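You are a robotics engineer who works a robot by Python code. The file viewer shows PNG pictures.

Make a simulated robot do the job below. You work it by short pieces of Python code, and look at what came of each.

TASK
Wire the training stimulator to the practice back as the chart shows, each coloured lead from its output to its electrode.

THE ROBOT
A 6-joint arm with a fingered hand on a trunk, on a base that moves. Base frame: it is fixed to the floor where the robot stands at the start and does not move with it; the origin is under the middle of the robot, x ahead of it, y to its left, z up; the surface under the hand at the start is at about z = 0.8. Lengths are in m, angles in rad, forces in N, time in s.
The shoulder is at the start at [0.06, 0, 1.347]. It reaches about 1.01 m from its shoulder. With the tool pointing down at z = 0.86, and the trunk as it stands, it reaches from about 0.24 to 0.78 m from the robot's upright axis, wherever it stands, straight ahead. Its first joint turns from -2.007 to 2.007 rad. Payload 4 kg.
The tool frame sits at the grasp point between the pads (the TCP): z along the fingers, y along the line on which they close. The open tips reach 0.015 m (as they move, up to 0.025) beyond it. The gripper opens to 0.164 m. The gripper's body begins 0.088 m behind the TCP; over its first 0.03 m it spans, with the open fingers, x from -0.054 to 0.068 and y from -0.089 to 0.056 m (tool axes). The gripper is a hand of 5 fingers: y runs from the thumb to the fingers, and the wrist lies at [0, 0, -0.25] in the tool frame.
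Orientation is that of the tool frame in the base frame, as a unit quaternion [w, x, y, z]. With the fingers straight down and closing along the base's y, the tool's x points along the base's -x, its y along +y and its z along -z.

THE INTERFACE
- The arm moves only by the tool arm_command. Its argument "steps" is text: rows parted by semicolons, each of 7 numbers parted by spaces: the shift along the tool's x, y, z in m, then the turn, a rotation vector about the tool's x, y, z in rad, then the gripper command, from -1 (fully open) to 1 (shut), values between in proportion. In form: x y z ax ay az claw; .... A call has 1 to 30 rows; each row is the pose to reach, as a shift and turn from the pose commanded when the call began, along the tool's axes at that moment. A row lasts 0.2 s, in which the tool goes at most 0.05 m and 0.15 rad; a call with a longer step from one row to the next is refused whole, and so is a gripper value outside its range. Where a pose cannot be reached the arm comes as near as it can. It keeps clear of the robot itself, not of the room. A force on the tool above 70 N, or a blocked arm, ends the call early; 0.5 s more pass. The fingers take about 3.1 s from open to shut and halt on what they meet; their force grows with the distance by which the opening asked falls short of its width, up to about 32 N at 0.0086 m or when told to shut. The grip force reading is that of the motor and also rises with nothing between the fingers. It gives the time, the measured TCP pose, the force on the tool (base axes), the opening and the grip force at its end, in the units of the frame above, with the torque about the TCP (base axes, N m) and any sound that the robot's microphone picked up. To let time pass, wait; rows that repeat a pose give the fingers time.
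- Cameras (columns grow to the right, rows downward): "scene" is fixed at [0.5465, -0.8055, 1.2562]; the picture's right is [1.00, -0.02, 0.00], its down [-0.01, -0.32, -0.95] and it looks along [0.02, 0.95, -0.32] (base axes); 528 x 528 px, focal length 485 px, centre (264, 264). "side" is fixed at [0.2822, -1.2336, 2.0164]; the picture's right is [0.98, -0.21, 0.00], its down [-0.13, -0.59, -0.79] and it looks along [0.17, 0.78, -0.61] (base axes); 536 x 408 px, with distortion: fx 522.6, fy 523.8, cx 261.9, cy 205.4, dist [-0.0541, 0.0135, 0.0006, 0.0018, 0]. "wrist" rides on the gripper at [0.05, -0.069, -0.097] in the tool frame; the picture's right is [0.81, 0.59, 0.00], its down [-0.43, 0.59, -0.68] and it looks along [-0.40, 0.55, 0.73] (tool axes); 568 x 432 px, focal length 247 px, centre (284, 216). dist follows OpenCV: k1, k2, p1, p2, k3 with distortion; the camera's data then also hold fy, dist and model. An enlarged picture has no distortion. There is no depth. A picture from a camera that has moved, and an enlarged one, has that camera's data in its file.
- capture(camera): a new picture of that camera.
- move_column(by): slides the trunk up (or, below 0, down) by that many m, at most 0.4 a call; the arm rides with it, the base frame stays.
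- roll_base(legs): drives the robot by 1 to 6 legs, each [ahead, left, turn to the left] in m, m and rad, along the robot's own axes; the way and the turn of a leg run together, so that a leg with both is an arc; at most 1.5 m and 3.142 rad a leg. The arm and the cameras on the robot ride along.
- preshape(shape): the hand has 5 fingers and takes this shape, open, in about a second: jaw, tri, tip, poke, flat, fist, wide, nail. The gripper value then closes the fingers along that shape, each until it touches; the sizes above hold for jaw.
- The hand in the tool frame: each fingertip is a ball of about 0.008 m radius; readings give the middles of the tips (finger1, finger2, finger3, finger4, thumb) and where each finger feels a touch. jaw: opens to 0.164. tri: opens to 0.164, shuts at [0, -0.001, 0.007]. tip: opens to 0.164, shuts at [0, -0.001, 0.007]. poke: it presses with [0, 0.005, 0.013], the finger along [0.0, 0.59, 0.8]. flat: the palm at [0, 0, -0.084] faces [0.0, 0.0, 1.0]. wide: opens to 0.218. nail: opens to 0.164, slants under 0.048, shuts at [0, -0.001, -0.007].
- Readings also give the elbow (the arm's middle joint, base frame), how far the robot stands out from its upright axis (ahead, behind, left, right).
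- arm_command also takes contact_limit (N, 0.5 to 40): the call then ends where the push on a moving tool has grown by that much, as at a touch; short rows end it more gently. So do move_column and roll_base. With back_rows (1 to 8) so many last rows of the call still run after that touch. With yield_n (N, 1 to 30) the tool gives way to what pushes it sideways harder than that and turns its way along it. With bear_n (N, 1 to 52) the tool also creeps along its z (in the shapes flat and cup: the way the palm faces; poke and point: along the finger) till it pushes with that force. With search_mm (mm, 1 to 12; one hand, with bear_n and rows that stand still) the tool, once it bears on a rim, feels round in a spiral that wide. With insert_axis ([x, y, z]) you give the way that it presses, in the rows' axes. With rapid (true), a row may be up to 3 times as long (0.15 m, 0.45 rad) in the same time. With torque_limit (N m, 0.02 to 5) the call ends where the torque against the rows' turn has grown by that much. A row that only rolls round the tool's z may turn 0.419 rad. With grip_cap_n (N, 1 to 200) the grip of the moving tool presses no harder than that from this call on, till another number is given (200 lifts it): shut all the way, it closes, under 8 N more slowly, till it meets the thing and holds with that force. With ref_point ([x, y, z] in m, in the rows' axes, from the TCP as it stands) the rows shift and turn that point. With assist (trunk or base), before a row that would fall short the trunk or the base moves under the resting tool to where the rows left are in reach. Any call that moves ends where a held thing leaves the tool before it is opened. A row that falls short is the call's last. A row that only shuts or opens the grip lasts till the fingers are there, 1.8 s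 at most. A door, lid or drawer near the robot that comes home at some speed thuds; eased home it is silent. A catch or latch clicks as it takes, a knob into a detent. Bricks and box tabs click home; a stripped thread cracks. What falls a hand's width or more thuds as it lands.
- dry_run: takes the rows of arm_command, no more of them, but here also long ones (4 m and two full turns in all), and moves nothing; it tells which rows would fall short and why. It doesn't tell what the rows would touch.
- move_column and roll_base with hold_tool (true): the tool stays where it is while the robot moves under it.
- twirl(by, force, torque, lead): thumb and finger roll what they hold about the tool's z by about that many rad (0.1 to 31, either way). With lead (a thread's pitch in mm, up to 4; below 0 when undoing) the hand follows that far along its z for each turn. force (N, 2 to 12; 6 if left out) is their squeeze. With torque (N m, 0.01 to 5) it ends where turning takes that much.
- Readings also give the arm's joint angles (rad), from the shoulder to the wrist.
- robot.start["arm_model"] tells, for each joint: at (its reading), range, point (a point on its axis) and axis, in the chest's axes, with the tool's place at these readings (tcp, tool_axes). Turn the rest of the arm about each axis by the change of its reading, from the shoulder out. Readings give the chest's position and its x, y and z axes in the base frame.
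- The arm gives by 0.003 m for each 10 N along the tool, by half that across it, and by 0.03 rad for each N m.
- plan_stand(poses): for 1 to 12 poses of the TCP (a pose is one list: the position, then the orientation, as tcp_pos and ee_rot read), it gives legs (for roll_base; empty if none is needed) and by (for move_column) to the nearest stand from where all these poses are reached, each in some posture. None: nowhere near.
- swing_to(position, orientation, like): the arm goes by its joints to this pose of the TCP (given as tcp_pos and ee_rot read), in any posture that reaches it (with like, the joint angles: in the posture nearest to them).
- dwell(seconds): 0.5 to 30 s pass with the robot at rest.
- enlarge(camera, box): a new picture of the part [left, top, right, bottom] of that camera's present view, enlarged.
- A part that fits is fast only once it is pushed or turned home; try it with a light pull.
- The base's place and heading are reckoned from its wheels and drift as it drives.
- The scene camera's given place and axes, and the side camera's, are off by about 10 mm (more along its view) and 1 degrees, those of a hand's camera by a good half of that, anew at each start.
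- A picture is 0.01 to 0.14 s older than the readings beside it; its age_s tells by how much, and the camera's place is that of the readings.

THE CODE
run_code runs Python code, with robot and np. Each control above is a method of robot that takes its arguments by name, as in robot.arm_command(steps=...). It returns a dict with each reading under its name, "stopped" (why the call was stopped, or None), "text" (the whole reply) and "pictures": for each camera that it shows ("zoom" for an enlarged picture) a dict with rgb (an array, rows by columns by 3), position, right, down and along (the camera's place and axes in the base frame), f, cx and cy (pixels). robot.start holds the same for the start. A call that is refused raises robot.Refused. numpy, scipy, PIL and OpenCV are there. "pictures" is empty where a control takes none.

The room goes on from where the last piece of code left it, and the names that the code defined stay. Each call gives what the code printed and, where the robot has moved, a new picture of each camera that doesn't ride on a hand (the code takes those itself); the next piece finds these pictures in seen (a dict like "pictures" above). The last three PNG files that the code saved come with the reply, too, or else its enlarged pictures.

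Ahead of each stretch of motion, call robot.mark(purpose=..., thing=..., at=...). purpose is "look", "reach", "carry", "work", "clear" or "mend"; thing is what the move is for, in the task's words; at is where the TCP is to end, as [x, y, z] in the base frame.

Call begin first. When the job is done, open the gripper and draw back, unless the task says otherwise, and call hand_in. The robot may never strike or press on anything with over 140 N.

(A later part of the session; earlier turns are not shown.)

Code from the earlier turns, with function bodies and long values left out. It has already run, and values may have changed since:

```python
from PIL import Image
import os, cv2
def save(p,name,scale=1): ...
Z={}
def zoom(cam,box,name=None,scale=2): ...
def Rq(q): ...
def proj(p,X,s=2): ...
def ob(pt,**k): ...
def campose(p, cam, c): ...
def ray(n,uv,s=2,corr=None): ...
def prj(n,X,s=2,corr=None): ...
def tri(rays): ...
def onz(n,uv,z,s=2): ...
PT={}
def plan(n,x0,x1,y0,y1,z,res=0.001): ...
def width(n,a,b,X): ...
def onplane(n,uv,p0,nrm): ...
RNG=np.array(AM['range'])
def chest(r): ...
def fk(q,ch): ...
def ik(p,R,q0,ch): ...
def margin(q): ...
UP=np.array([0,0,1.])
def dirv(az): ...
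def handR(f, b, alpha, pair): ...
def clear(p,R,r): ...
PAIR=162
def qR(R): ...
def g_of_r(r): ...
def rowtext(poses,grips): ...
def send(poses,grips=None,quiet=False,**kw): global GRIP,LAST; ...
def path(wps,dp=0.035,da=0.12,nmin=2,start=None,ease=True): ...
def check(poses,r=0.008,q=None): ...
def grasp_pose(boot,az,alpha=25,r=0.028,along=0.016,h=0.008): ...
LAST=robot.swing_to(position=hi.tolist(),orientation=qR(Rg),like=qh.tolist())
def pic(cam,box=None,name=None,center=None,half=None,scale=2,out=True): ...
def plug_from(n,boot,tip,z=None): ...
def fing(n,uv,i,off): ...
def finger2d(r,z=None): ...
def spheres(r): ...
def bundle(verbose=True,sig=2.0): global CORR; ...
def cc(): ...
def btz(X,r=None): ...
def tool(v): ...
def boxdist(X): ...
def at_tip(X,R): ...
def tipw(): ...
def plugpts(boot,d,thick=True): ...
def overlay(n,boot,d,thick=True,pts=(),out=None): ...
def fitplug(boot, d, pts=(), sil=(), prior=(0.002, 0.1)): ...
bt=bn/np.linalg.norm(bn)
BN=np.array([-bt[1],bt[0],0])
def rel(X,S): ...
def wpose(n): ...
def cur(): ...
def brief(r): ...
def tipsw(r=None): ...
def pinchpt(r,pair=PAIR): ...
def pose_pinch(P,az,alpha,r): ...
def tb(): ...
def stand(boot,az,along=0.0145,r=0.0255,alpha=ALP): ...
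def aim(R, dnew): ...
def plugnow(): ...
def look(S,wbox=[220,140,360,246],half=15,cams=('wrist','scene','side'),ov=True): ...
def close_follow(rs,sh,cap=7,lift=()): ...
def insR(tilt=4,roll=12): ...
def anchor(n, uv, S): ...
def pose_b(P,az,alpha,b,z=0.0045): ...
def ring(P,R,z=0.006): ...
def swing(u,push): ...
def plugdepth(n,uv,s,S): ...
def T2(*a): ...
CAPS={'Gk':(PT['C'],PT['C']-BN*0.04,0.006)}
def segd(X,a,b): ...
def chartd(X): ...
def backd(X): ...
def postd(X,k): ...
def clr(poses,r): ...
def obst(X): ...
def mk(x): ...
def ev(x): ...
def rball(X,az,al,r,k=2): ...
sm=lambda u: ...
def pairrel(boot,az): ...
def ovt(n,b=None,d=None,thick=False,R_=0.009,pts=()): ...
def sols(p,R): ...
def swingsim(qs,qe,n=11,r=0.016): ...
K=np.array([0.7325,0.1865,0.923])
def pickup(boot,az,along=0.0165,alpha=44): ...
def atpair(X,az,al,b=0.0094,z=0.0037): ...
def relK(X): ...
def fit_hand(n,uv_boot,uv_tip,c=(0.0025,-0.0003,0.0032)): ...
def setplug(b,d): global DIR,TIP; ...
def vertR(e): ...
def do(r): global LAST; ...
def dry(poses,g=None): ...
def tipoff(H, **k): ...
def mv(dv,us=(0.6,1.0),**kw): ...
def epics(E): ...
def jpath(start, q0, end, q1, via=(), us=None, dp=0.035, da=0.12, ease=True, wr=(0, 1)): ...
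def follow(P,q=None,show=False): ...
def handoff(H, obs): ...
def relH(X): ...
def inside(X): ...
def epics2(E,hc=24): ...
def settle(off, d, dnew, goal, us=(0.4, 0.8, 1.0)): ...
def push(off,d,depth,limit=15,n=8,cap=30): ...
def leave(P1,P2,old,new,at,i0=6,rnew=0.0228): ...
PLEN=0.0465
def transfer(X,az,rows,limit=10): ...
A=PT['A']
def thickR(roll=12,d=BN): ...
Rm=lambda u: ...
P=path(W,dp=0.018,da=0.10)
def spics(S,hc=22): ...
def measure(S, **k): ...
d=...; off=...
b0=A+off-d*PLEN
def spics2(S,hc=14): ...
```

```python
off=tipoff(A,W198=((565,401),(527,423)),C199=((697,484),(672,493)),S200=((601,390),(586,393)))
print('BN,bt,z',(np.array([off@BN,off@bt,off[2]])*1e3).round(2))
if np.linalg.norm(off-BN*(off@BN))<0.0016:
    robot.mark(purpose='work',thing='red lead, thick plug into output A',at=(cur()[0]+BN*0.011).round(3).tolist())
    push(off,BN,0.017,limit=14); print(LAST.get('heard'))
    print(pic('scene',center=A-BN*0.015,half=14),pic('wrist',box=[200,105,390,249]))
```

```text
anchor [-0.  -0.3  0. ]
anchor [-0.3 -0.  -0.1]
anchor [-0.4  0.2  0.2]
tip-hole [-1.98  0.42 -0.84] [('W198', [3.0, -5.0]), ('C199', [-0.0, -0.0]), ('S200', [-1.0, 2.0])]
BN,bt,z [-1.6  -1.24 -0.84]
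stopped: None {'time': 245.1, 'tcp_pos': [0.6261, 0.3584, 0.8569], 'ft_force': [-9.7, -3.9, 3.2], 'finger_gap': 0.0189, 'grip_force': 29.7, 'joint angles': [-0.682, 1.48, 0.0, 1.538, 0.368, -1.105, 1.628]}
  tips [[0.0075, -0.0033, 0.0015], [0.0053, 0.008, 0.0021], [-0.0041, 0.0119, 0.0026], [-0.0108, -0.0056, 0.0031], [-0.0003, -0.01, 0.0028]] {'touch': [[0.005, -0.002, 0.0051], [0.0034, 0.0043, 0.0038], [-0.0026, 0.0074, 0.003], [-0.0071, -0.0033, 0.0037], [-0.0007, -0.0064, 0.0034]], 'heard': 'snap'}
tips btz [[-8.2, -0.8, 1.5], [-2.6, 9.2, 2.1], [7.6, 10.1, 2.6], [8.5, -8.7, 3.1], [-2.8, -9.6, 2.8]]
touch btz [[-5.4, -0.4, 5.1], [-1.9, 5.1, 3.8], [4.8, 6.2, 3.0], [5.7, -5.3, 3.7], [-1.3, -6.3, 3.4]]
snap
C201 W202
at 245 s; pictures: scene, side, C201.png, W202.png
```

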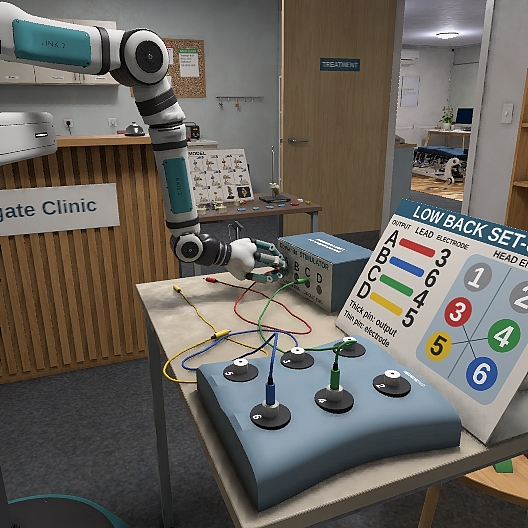

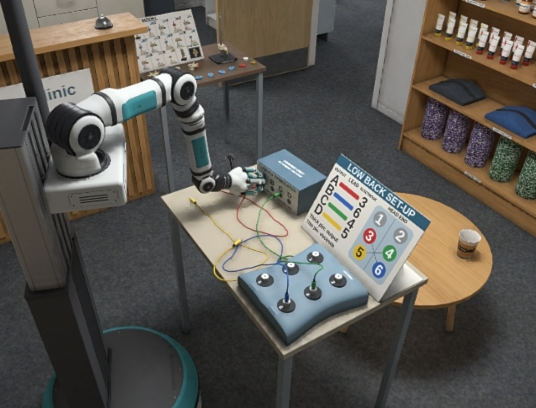

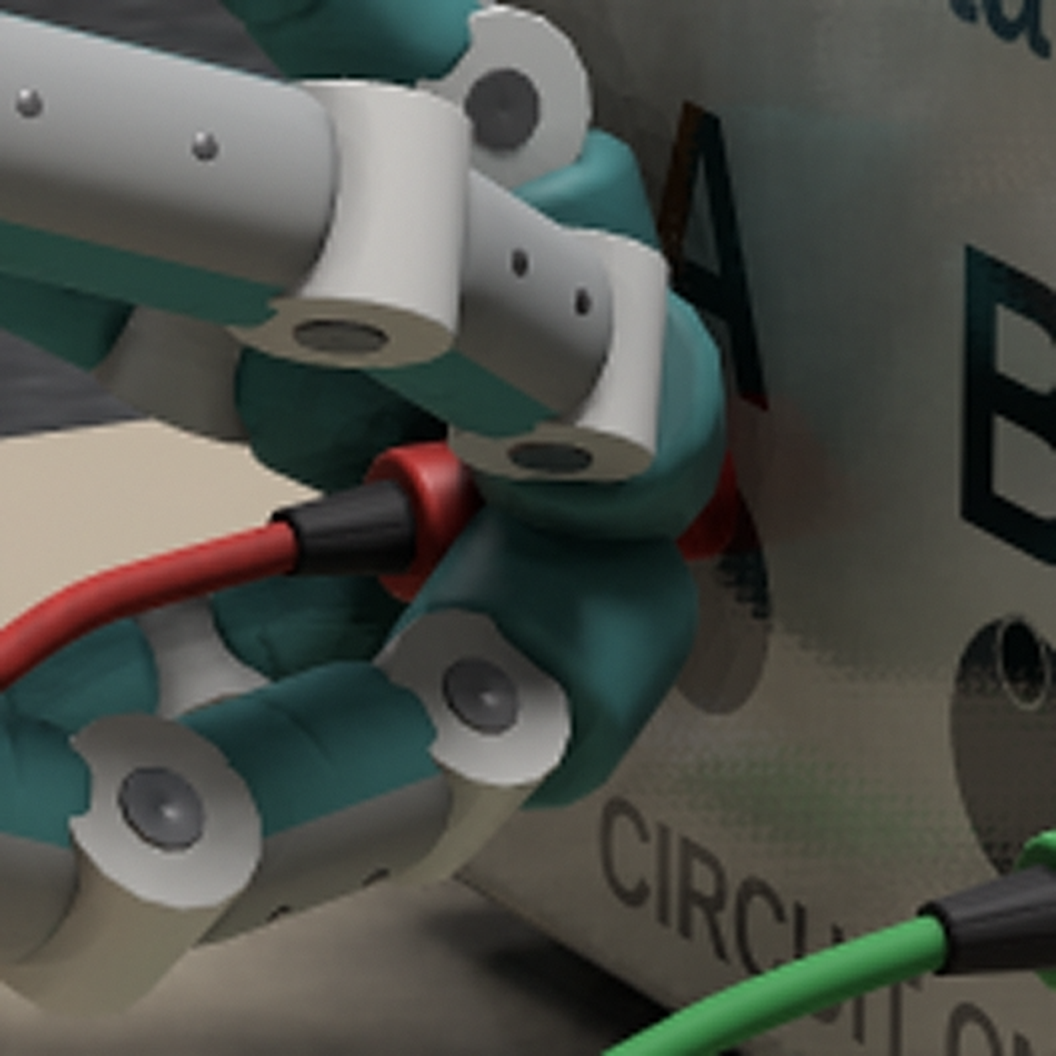

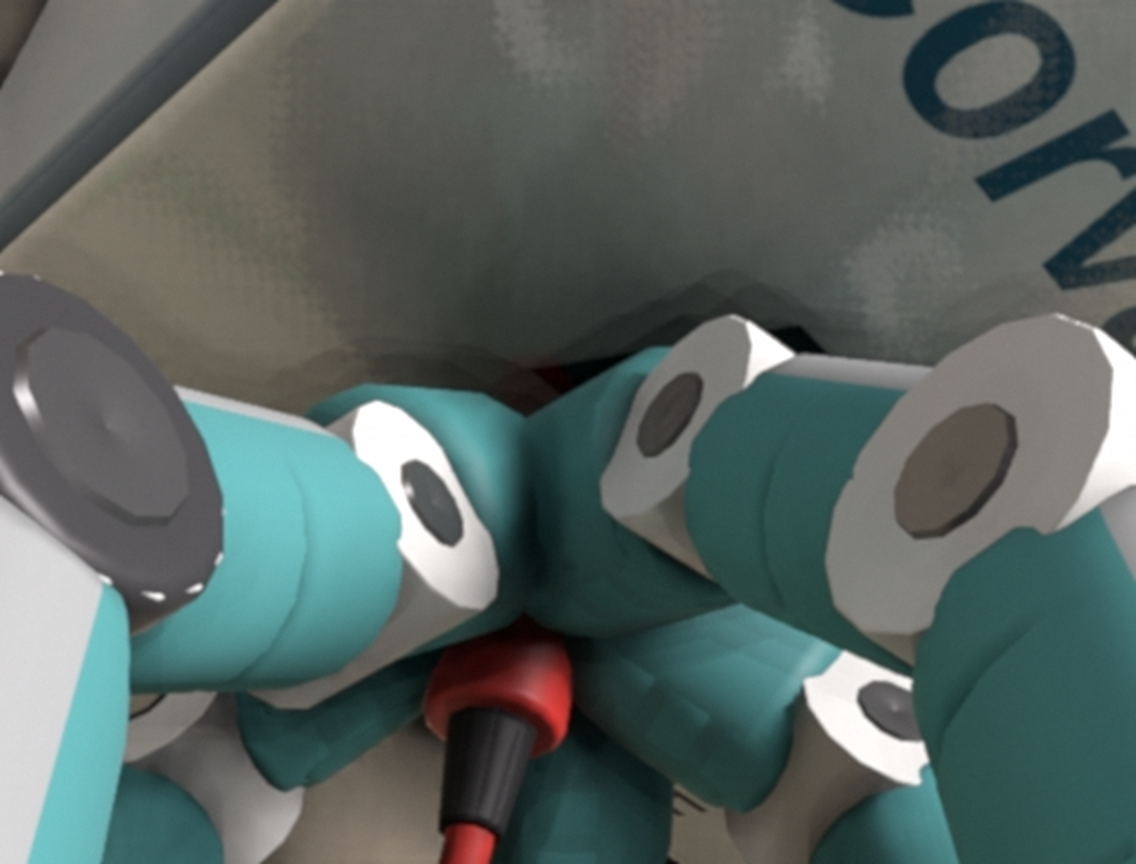

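```python
mv(-BN*0.0082,us=(0.4,0.8,1,1,1)); print(np.array(LAST['mean force'])@BN,LAST.get('heard'))
print(pic('scene',center=A-BN*0.015,half=14))
```

```text
stopped: None {'time': 246.2, 'tcp_pos': [0.6258, 0.358, 0.8569], 'ft_force': [2.9, 3.0, -1.0], 'finger_gap': 0.0189, 'grip_force': 30.3, 'joint angles': [-0.682, 1.477, 0.0, 1.548, 0.365, -1.115, 1.634]}
  tips [[0.0082, -0.0042, 0.0027], [0.0053, 0.008, 0.0021], [-0.0041, 0.0119, 0.0026], [-0.0108, -0.0056, 0.0031], [-0.0003, -0.01, 0.0028]] {'mean force': [1.66, 2.52, -1.09], 'touch': [[0.0057, -0.0013, 0.0049], [0.0036, 0.0052, 0.0031], [-0.0028, 0.0085, 0.0029], [-0.0067, -0.0033, 0.0023], [0.0004, -0.0054, 0.0033]]}
2.588716668261533 None
C203
at 246 s; pictures: scene, side, C203.png
```

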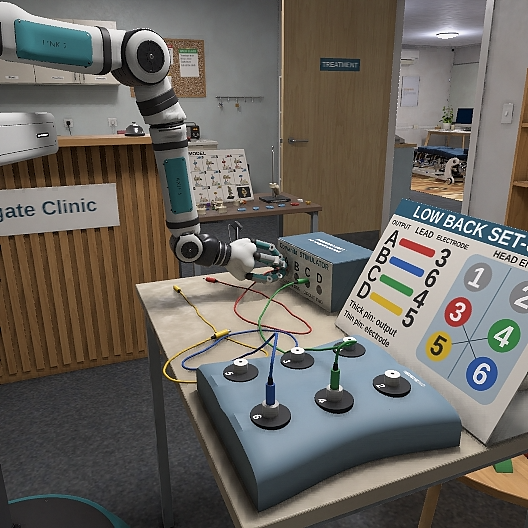

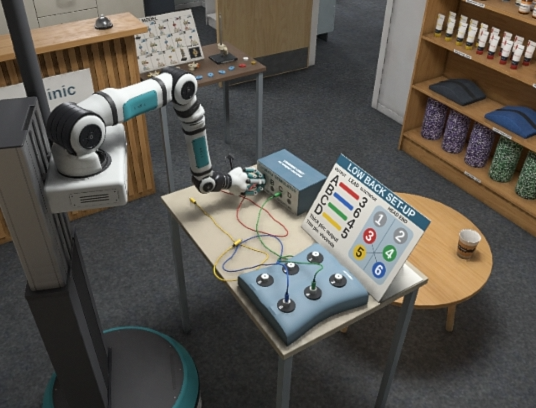

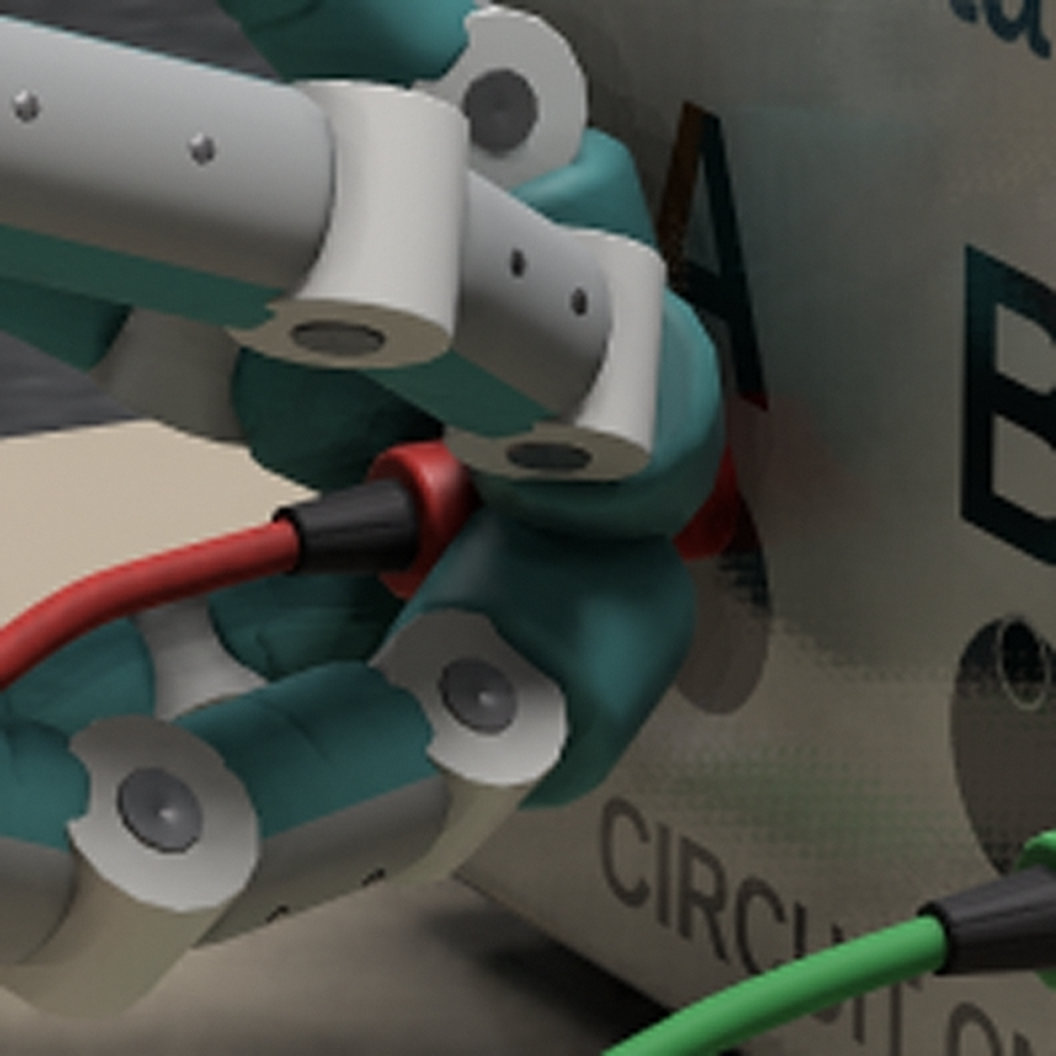

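```python
CAPS['Rk']=(A,A-BN*0.04,0.006)
print(pic('side',center=np.array([0.58,0.10,0.81]),half=66),pic('scene',center=np.array([0.56,0.08,0.83]),half=100),pic('side',center=np.array([0.59,0.0,0.82]),half=26))
```

```text
S204 C205 S206
at 246 s; pictures: S204.png, C205.png, S206.png
```

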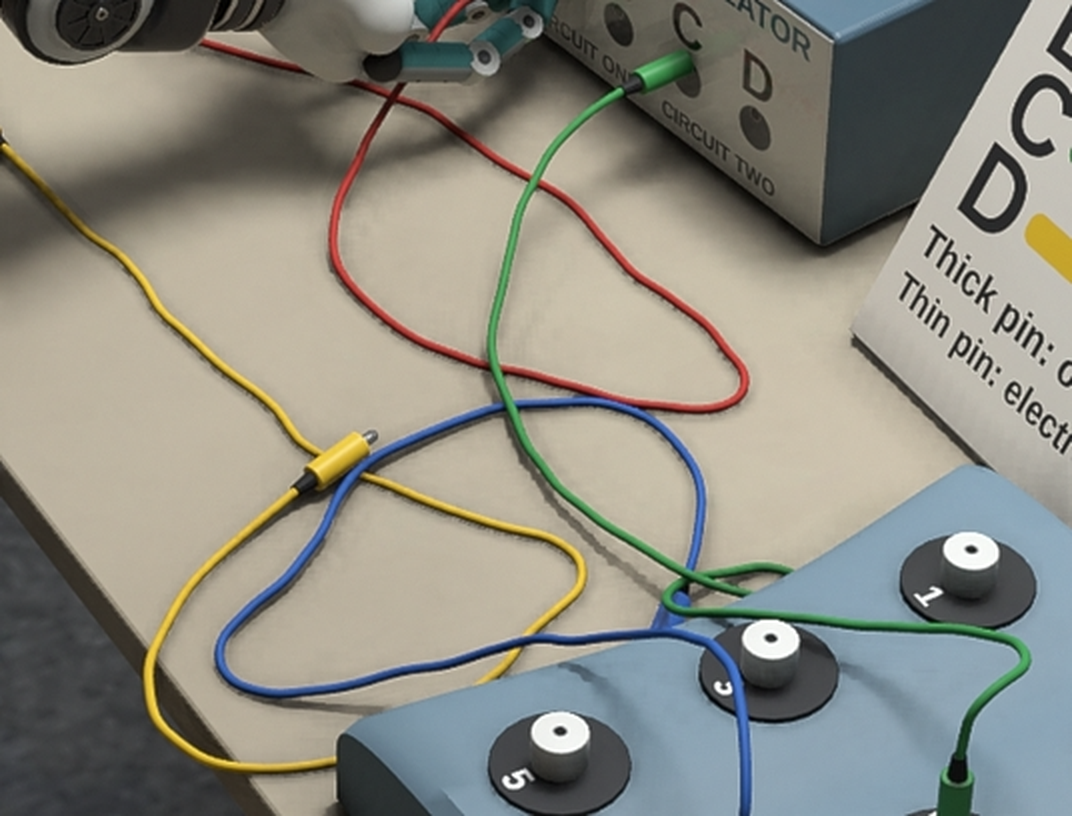

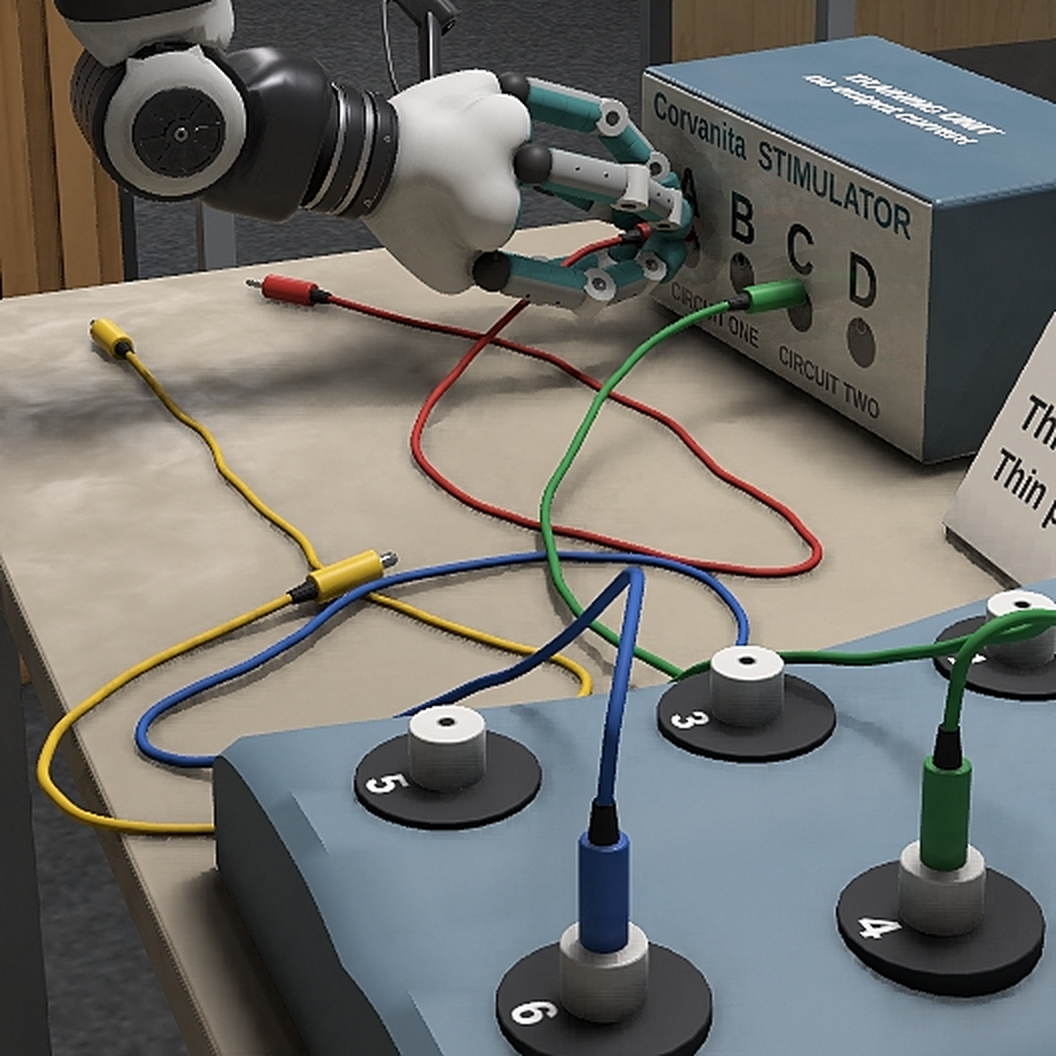

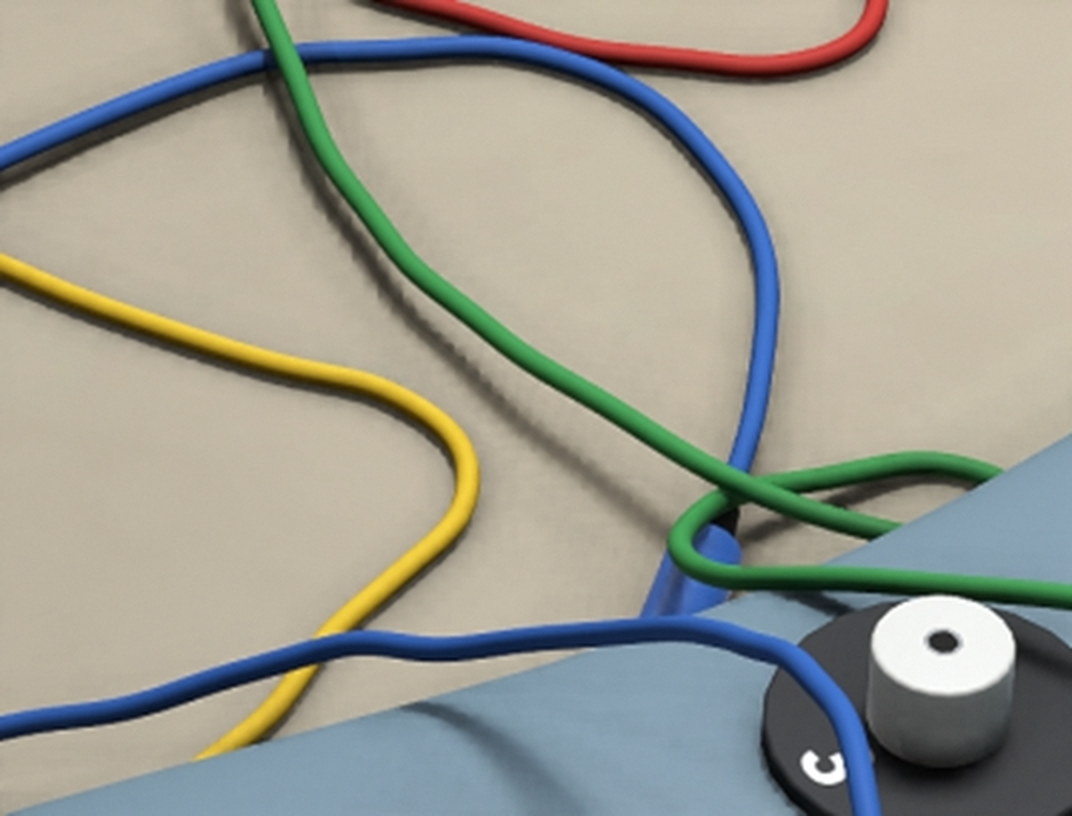

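```python
def topview(n,z,x0=0.33,x1=0.80,y0=-0.15,y1=0.42,res=0.0005,out='top.png',pts=()):
    xs=np.arange(x0,x1,res); ys=np.arange(y1,y0,-res); X,Y=np.meshgrid(xs,ys); U=prj(n,np.stack([X,Y,np.full_like(X,z)],-1),s=1)
    im=cv2.remap(Z[n]['rgb'],U[...,0].astype(np.float32)-0.5,U[...,1].astype(np.float32)-0.5,cv2.INTER_CUBIC)
    for x in np.arange(np.ceil(x0*20)/20,x1,0.05):
        c=int((x-x0)/res); cv2.line(im,(c,0),(c,im.shape[0]),(90,90,90),1); cv2.putText(im,'%.2f'%x,(c+2,14),0,0.45,(255,255,255),1)
    for y in np.arange(np.ceil(y0*20)/20,y1,0.05):
        c=int((y1-y)/res); cv2.line(im,(0,c),(im.shape[1],c),(90,90,90),1); cv2.putText(im,'%.2f'%y,(2,c-2),0,0.45,(255,255,255),1)
    for Xp in pts: cv2.circle(im,(int((Xp[0]-x0)/res),int((y1-Xp[1])/res)),4,(255,0,255),-1)
    Image.fromarray(im).save(out)
topview('S204',0.802,x0=0.36,x1=0.82,y0=-0.15,y1=0.36,pts=[PT['e%d'%i] for i in (1,3,5)]+[PT[k] for k in 'BCD']+[K])
for uv in [(728,505),(718,530),(685,605)]: print(onz('S206',uv,0.806).round(4))
print([onz('S206',uv,0.802).round(4).tolist() for uv in [(740,465),(762,380),(768,290),(745,205),(690,130),(610,72),(500,47),(300,55)]])
```

```text
[ 0.6194 -0.0149  0.806 ]
[ 0.6164 -0.0203  0.806 ]
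[ 0.6071 -0.0363  0.806 ]
[[0.6247, -0.0019, 0.802], [0.6331, 0.0174, 0.802], [0.6393, 0.0387, 0.802], [0.6406, 0.0602, 0.802], [0.6358, 0.0806, 0.802], [0.6258, 0.0979, 0.802], [0.6086, 0.1079, 0.802], [0.5743, 0.1124, 0.802]]
at 246 s; pictures: top.png
```

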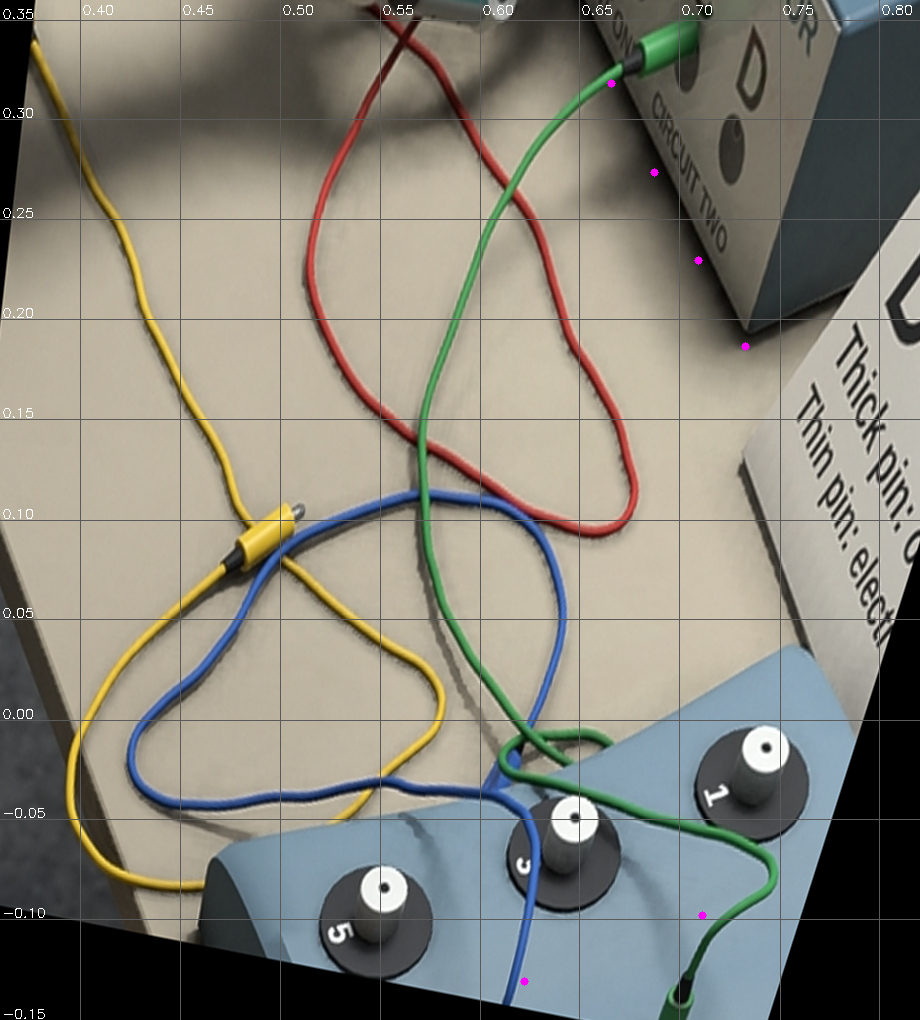

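```python
G=np.array([(0.651,0.257,0.854),(0.61,0.235,0.84),(0.585,0.19,0.815),(0.572,0.14,0.806),(0.572,0.11,0.806),(0.578,0.055,0.81),(0.60,0.0,0.82),(0.63,-0.04,0.825)])
for i in range(len(G)-1): CAPS['g%d'%i]=(G[i],G[i+1],0.002)
for k in ('Rn','Rnb'): CAPS.pop(k,None)
def vpose(X,az,al,r=0.0102):
    # pose with the groove between the pair's tips on a cord at X (cord axis)
    R=handR(dirv(az),-UP,al,PAIR); h=np.sqrt(0.011**2-(r*0.588)**2); return (X+UP*h-R@tool([r*0.809,0,0.004]),R)
c0=np.array([0.6365,0.028,0.802]); c1=np.array([0.640,0.103,0.802])
for al in (52,58):
    for X,az in ((c0,-105),(c1,-98)):
        q=vpose(X,az,al); print(al,az,[x.round(2) for x in sols(*q)]); clr([q],0.0102)
    q=stand(np.array([0.636,0.056,0.806]),-100,along=0.0165,r=0.0228,alpha=al); print('pick',[x.round(2) for x in sols(*q)]); clr([q],0.0228)
for al in (53,31):
    q=atpair(K+UP*0.02,66,al); print('corner',[x.round(2) for x in sols(*q)])
print(RNG)
```

```text
52 -105 [array([-0.28,  1.58,  0.  ,  0.87,  2.52, -1.15,  1.25]), array([-0.28,  1.58,  0.  ,  0.87, -0.62,  1.15, -1.89])]
{'table': (np.float64(2.0), 0), 'g5': (np.float64(16.6), 0), 'g6': (np.float64(20.4), 0)}
52 -98 [array([-0.4 ,  1.63,  0.  ,  0.77,  2.54, -1.2 ,  1.21]), array([-0.4 ,  1.63,  0.  ,  0.77, -0.6 ,  1.2 , -1.93])]
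{'table': (np.float64(2.0), 0)}
pick [array([-0.3 ,  1.52,  0.  ,  0.98,  2.47, -1.09,  1.25]), array([-0.3 ,  1.52,  0.  ,  0.98, -0.67,  1.09, -1.89])]
{'table': (np.float64(2.2), 0), 'g4': (np.float64(25.3), 0), 'g5': (np.float64(8.6), 0), 'g6': (np.float64(16.8), 0)}
58 -105 [array([-0.25,  1.51,  0.  ,  0.99,  2.57, -1.02,  1.23]), array([-0.25,  1.51,  0.  ,  0.99, -0.58,  1.02, -1.91])]
{'table': (np.float64(2.5), 0), 'g5': (np.float64(15.5), 0), 'g6': (np.float64(19.5), 0)}
58 -98 [array([-0.37,  1.54,  0.  ,  0.91,  2.58, -1.06,  1.2 ]), array([-0.37,  1.54,  0.  ,  0.91, -0.56,  1.06, -1.94])]
{'table': (np.float64(2.5), 0)}
pick [array([-0.27,  1.46,  0.  ,  1.08,  2.51, -0.96,  1.22]), array([-0.27,  1.46,  0.  ,  1.08, -0.63,  0.96, -1.92])]
{'table': (np.float64(2.9), 0), 'g4': (np.float64(25.8), 0), 'g5': (np.float64(6.2), 0), 'g6': (np.float64(14.7), 0)}
corner [array([-0.1 ,  1.17,  0.  ,  1.32, -2.01, -0.62,  3.03]), array([-0.1 ,  1.17,  0.  ,  1.32,  1.13,  0.62, -0.12])]
corner [array([ 0.01,  1.28,  0.  ,  1.34, -1.52, -0.9 ,  2.51]), array([ 0.01,  1.28,  0.  ,  1.34,  1.62,  0.9 , -0.63])]
[[-1.95477  1.95477]
 [-0.31416  2.70526]
 [ 0.       0.     ]
 [ 0.03491  2.56563]
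 [-2.86234  2.86234]
 [-1.41372  1.41372]
 [-3.00197  3.00197]]
at 246 s; pictures: none, as the robot has not moved
```

```python
p,R=cur()
P1=[(p-BN*x+UP*h,R) for x,h in [(0,0),(0.004,0),(0.012,0.002),(0.024,0.010),(0.034,0.026)]]
r1=[0.018,0.023,0.028,0.029,0.029]
q0=follow(P1); clr(P1,r1)
hv=vpose(c0+UP*0.020,-104,56); q1=sols(*hv)[0]
P2=jpath(P1[-1],q0,hv,q1,via=[np.array([0.590,0.315,0.915]),np.array([0.600,0.20,0.925]),np.array([0.625,0.07,0.89])],dp=0.035,da=0.125)
follow(P2,q0,show=True); clr(P2,0.024); print(len(P1)+len(P2))
```

```text
rows 5 margin 0.24 step 0.07 [-0.71  1.4   0.    1.69  0.38 -1.17  1.65]
{'box': (np.float64(-0.3), 0), 'table': (np.float64(11.2), 2), 'Rk': (np.float64(1.9), 0)}
[0.593 0.335 0.895] [-0.73  1.36  0.    1.73  0.46 -1.17  1.64]
[0.59  0.32  0.913] [-0.76  1.31  0.    1.78  0.6  -1.16  1.61]
[0.59  0.299 0.918] [-0.78  1.29  0.    1.78  0.76 -1.15  1.58]
[0.592 0.276 0.921] [-0.79  1.28  0.    1.77  0.9  -1.15  1.55]
[0.594 0.252 0.923] [-0.78  1.28  0.    1.76  1.03 -1.14  1.53]
[0.597 0.229 0.924] [-0.77  1.28  0.    1.73  1.15 -1.13  1.5 ]
[0.599 0.208 0.925] [-0.76  1.28  0.    1.7   1.27 -1.12  1.48]
[0.601 0.189 0.925] [-0.74  1.28  0.    1.66  1.39 -1.12  1.46]
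[0.604 0.171 0.923] [-0.71  1.28  0.    1.62  1.5  -1.11  1.44]
[0.607 0.153 0.92 ] [-0.68  1.29  0.    1.57  1.6  -1.11  1.42]
[0.611 0.136 0.916] [-0.65  1.3   0.    1.52  1.7  -1.1   1.4 ]
[0.614 0.12  0.911] [-0.61  1.31  0.    1.47  1.79 -1.09  1.38]
[0.617 0.105 0.906] [-0.57  1.32  0.    1.42  1.89 -1.09  1.36]
[0.62  0.091 0.9  ] [-0.53  1.33  0.    1.37  1.98 -1.08  1.34]
[0.623 0.078 0.894] [-0.49  1.35  0.    1.32  2.07 -1.08  1.32]
[0.626 0.065 0.887] [-0.45  1.36  0.    1.27  2.16 -1.07  1.31]
[0.628 0.054 0.878] [-0.4   1.38  0.    1.21  2.26 -1.07  1.29]
[0.631 0.043 0.867] [-0.36  1.4   0.    1.15  2.35 -1.06  1.27]
[0.633 0.033 0.854] [-0.31  1.43  0.    1.09  2.44 -1.06  1.25]
[0.635 0.027 0.844] [-0.28  1.45  0.    1.05  2.51 -1.05  1.24]
[0.635 0.024 0.839] [-0.26  1.47  0.    1.03  2.54 -1.05  1.23]
rows 21 margin 0.24 step 0.15 [-0.26  1.47  0.    1.03  2.54 -1.05  1.23]
{'back': (np.float64(27.4), 20), 'table': (np.float64(16.4), 20), 'Rk': (np.float64(14.2), 0), 'g5': (np.float64(17.8), 20), 'g6': (np.float64(20.1), 20)}
26
at 246 s; pictures: none, as the robot has not moved
```

```python
robot.mark(purpose='clear',thing='red lead, thick plug',at=P1[-1][0].round(3).tolist())
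send(P1,[g_of_r(r) for r in r1],grip_cap_n=200)
if not LAST['stopped']:
    robot.mark(purpose='reach',thing='blue lead',at=vpose(c0,-104,56)[0].round(3).tolist())
    rs=np.interp(np.arange(len(P2)),[3,8],[0.029,0.018]); send(P2,[g_of_r(r) for r in rs])
print(pic('wrist'),pic('scene',center=PT['B']-BN*0.03,half=40))
```

```text
stopped: None {'time': 247.7, 'tcp_pos': [0.5925, 0.3432, 0.8832], 'ft_force': [0.2, -0.1, -0.1], 'finger_gap': 0.0414, 'grip_force': 0.2, 'joint angles': [-0.705, 1.386, 0.0, 1.719, 0.377, -1.187, 1.663]}
  tips [[0.0259, -0.0091, 0.007], [0.0158, 0.0218, 0.0062], [-0.0158, 0.0232, 0.0059], [-0.0276, -0.0085, 0.0073], [0.0002, -0.0283, 0.0066]] {}
stopped: None {'time': 252.3, 'tcp_pos': [0.6347, 0.023, 0.839], 'ft_force': [-0.4, -1.0, -0.2], 'finger_gap': 0.0214, 'grip_force': 0.0, 'joint angles': [-0.253, 1.447, 0.0, 1.063, 2.532, -1.028, 1.241]}
  tips [[0.0167, -0.0065, 0.0061], [0.0108, 0.0145, 0.0058], [-0.0101, 0.0146, 0.0061], [-0.017, -0.0048, 0.0058], [0.0001, -0.0181, 0.0057]] {}
W207 C208
at 252 s; pictures: scene, side, W207.png, C208.png
```

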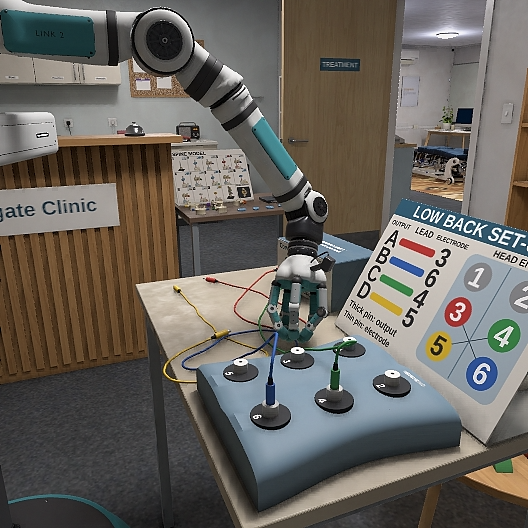

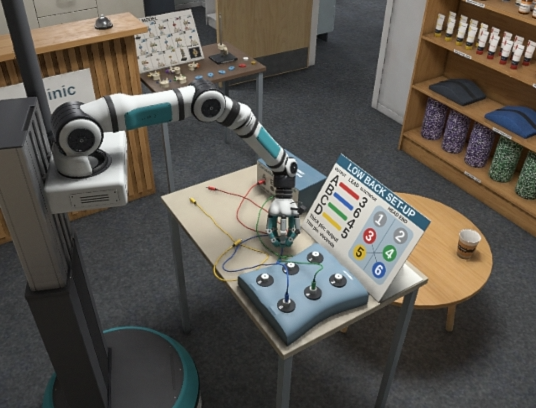

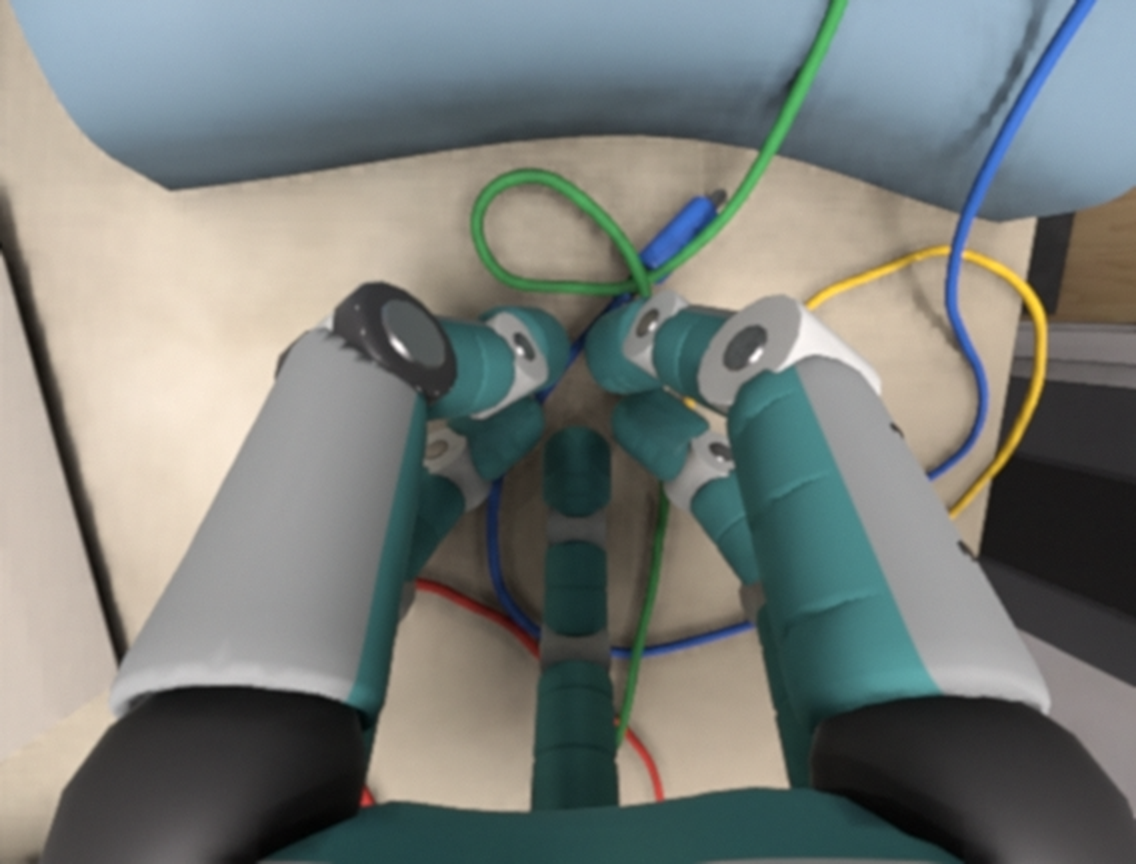

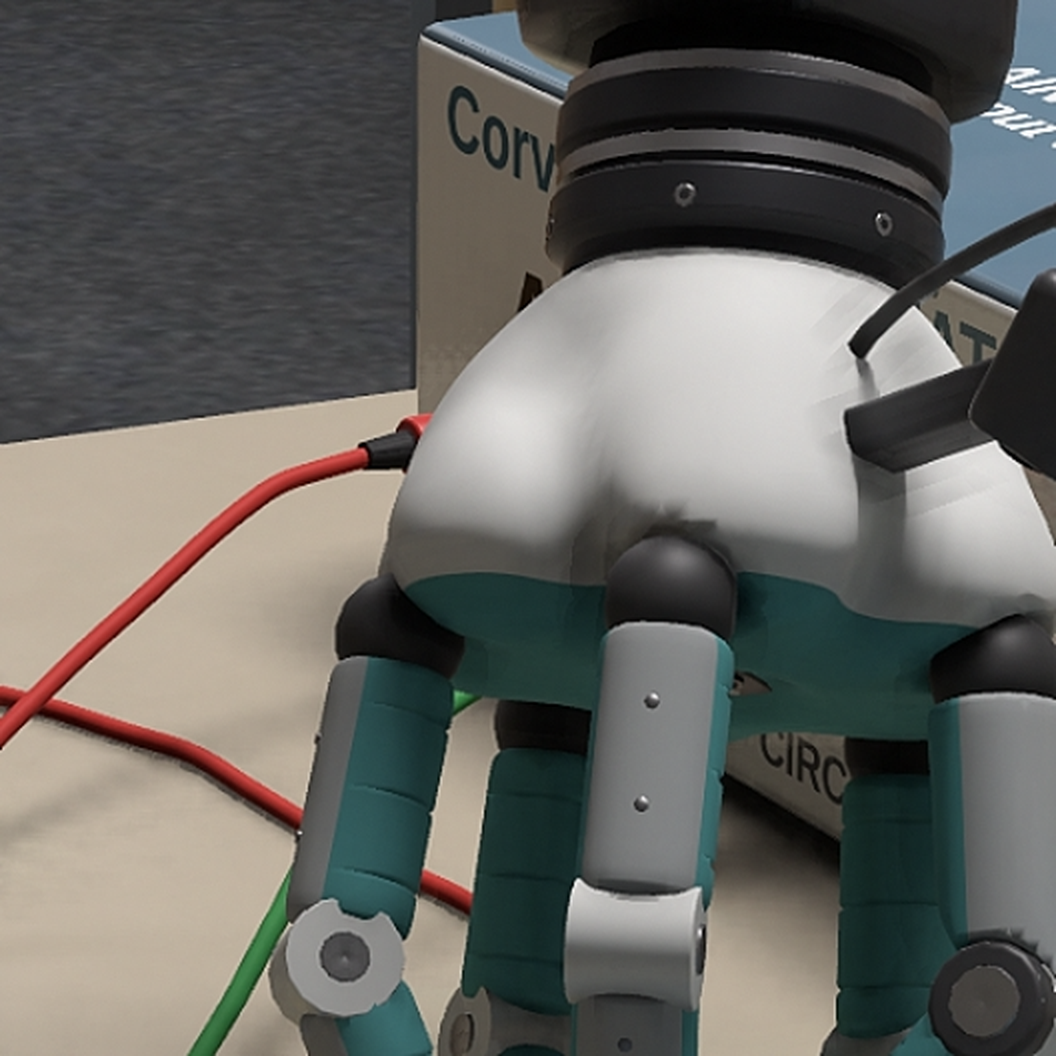

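```python
n=pic('wrist',box=[225,85,385,207]); s=pic('side',center=np.array([0.62,-0.02,0.82]),half=20); print(n,s)
print([onz('W207',uv,0.802).round(4).tolist() for uv in [(610,308),(575,350),(545,394),(497,490),(492,535),(500,590)]])
print(plug_from('W207',(632,285),(722,194)))
```

```text
W209 S210
[[0.6192, -0.0145, 0.802], [0.6269, 0.0021, 0.802], [0.6326, 0.0187, 0.802], [0.6394, 0.054, 0.802], [0.6367, 0.0699, 0.802], [0.6284, 0.0895, 0.802]]
(array([ 0.61578952, -0.02314753,  0.806     ]), np.float64(-119.71415796886694), np.float64(0.0433665738254044))
at 252 s; pictures: W209.png, S210.png
```

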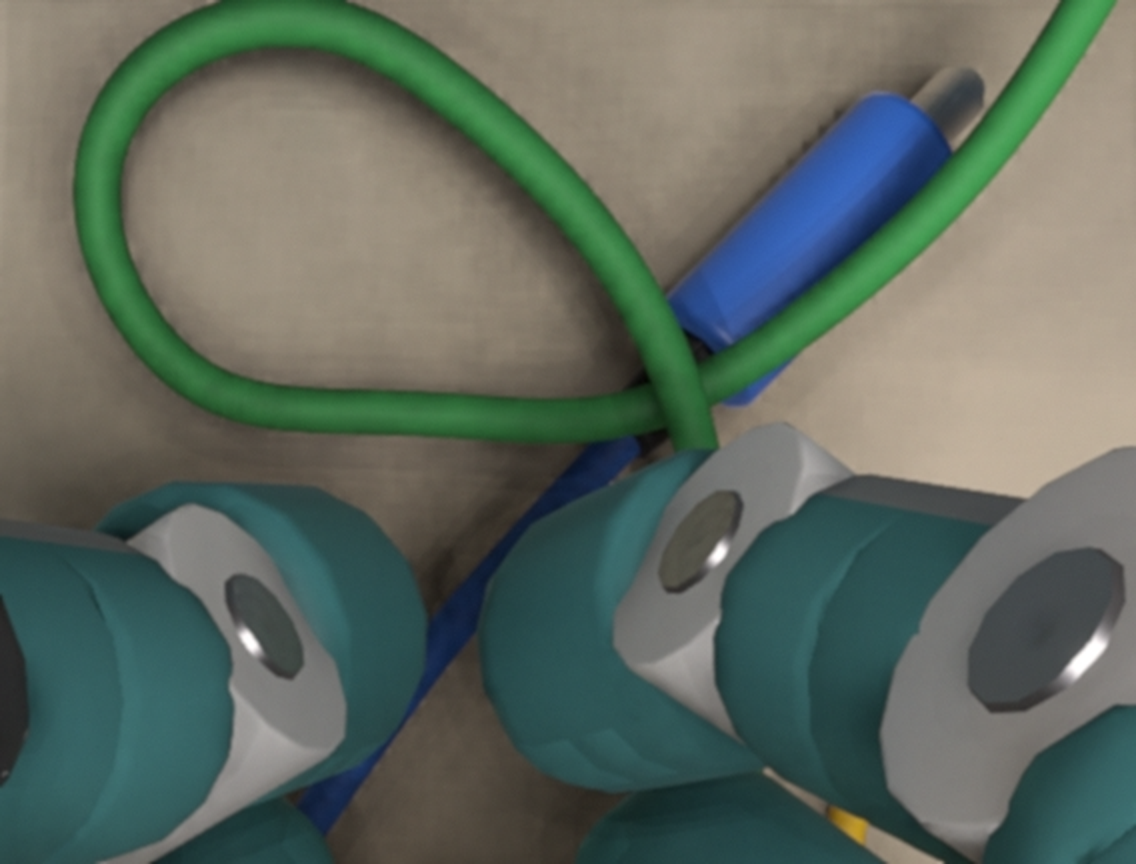

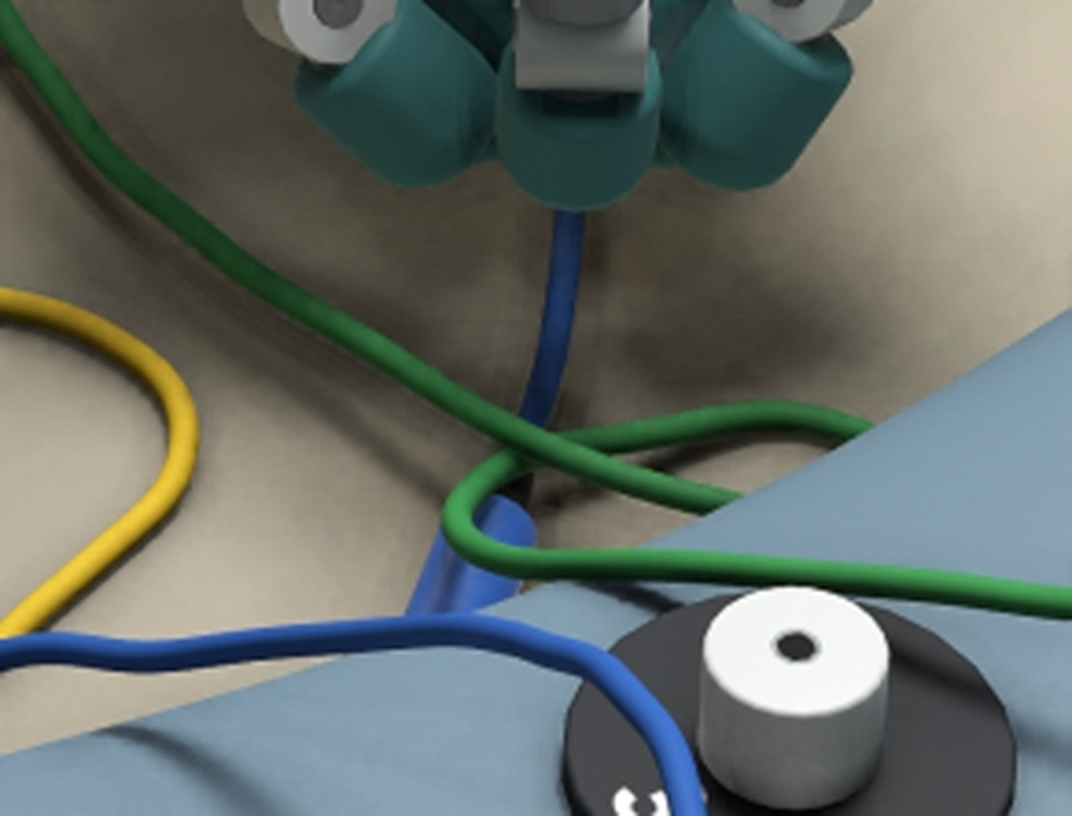

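```python
print('green crossing',T2(('W209',(685,395)),('S210',(545,443))).round(4))
c0=np.array([0.6335,0.0215,0.802]); q=vpose(c0,-105,56)
robot.mark(purpose='reach',thing='blue lead',at=q[0].round(3).tolist())
P=[(q[0]+UP*h,q[1]) for h in (0.015,0.009,0.004,0.001,-0.0015,-0.0035)]; clr(P,0.0102)
send(P,[g_of_r(r) for r in (0.013,0.0102,0.0102,0.0102,0.0102,0.0102)],contact_limit=3); tb(); print(tipsw().round(4))
print(pic('side',center=np.array([0.63,0.01,0.81]),half=20))
```

```text
green crossing [ 0.6193 -0.0232  0.8187]
{'table': (np.float64(-1.2), 5), 'g5': (np.float64(9.6), 5), 'g6': (np.float64(12.9), 5)}
stopped: stopped in row 6: the force on the tool changed by as much as was asked; the commanded pose now lies on the row's line, as far along as the tool got {'time': 254.3, 'tcp_pos': [0.6328, 0.0195, 0.8174], 'ft_force': [0.3, -0.8, 2.9], 'finger_gap': 0.0071, 'grip_force': 13.8, 'joint angles': [-0.248, 1.511, 0.0, 0.993, 2.539, -1.04, 1.239]}
  tips [[0.0084, -0.0033, 0.005], [0.006, 0.0075, 0.0059], [-0.0053, 0.0066, 0.0051], [-0.0092, -0.0033, 0.0046], [0.0002, -0.0094, 0.0049]] {}
tips btz [[-9.0, -0.5, 5.0], [-3.4, 9.0, 5.9], [7.1, 4.6, 5.1], [7.7, -6.0, 4.6], [-3.1, -8.9, 4.9]]
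[[0.6316 0.0069 0.8177]
 [0.6234 0.0133 0.8138]
 [0.63   0.021  0.8086]
 [0.6405 0.0191 0.8087]
 [0.6409 0.0095 0.8145]]
S211
at 254 s; pictures: scene, side, S211.png
```

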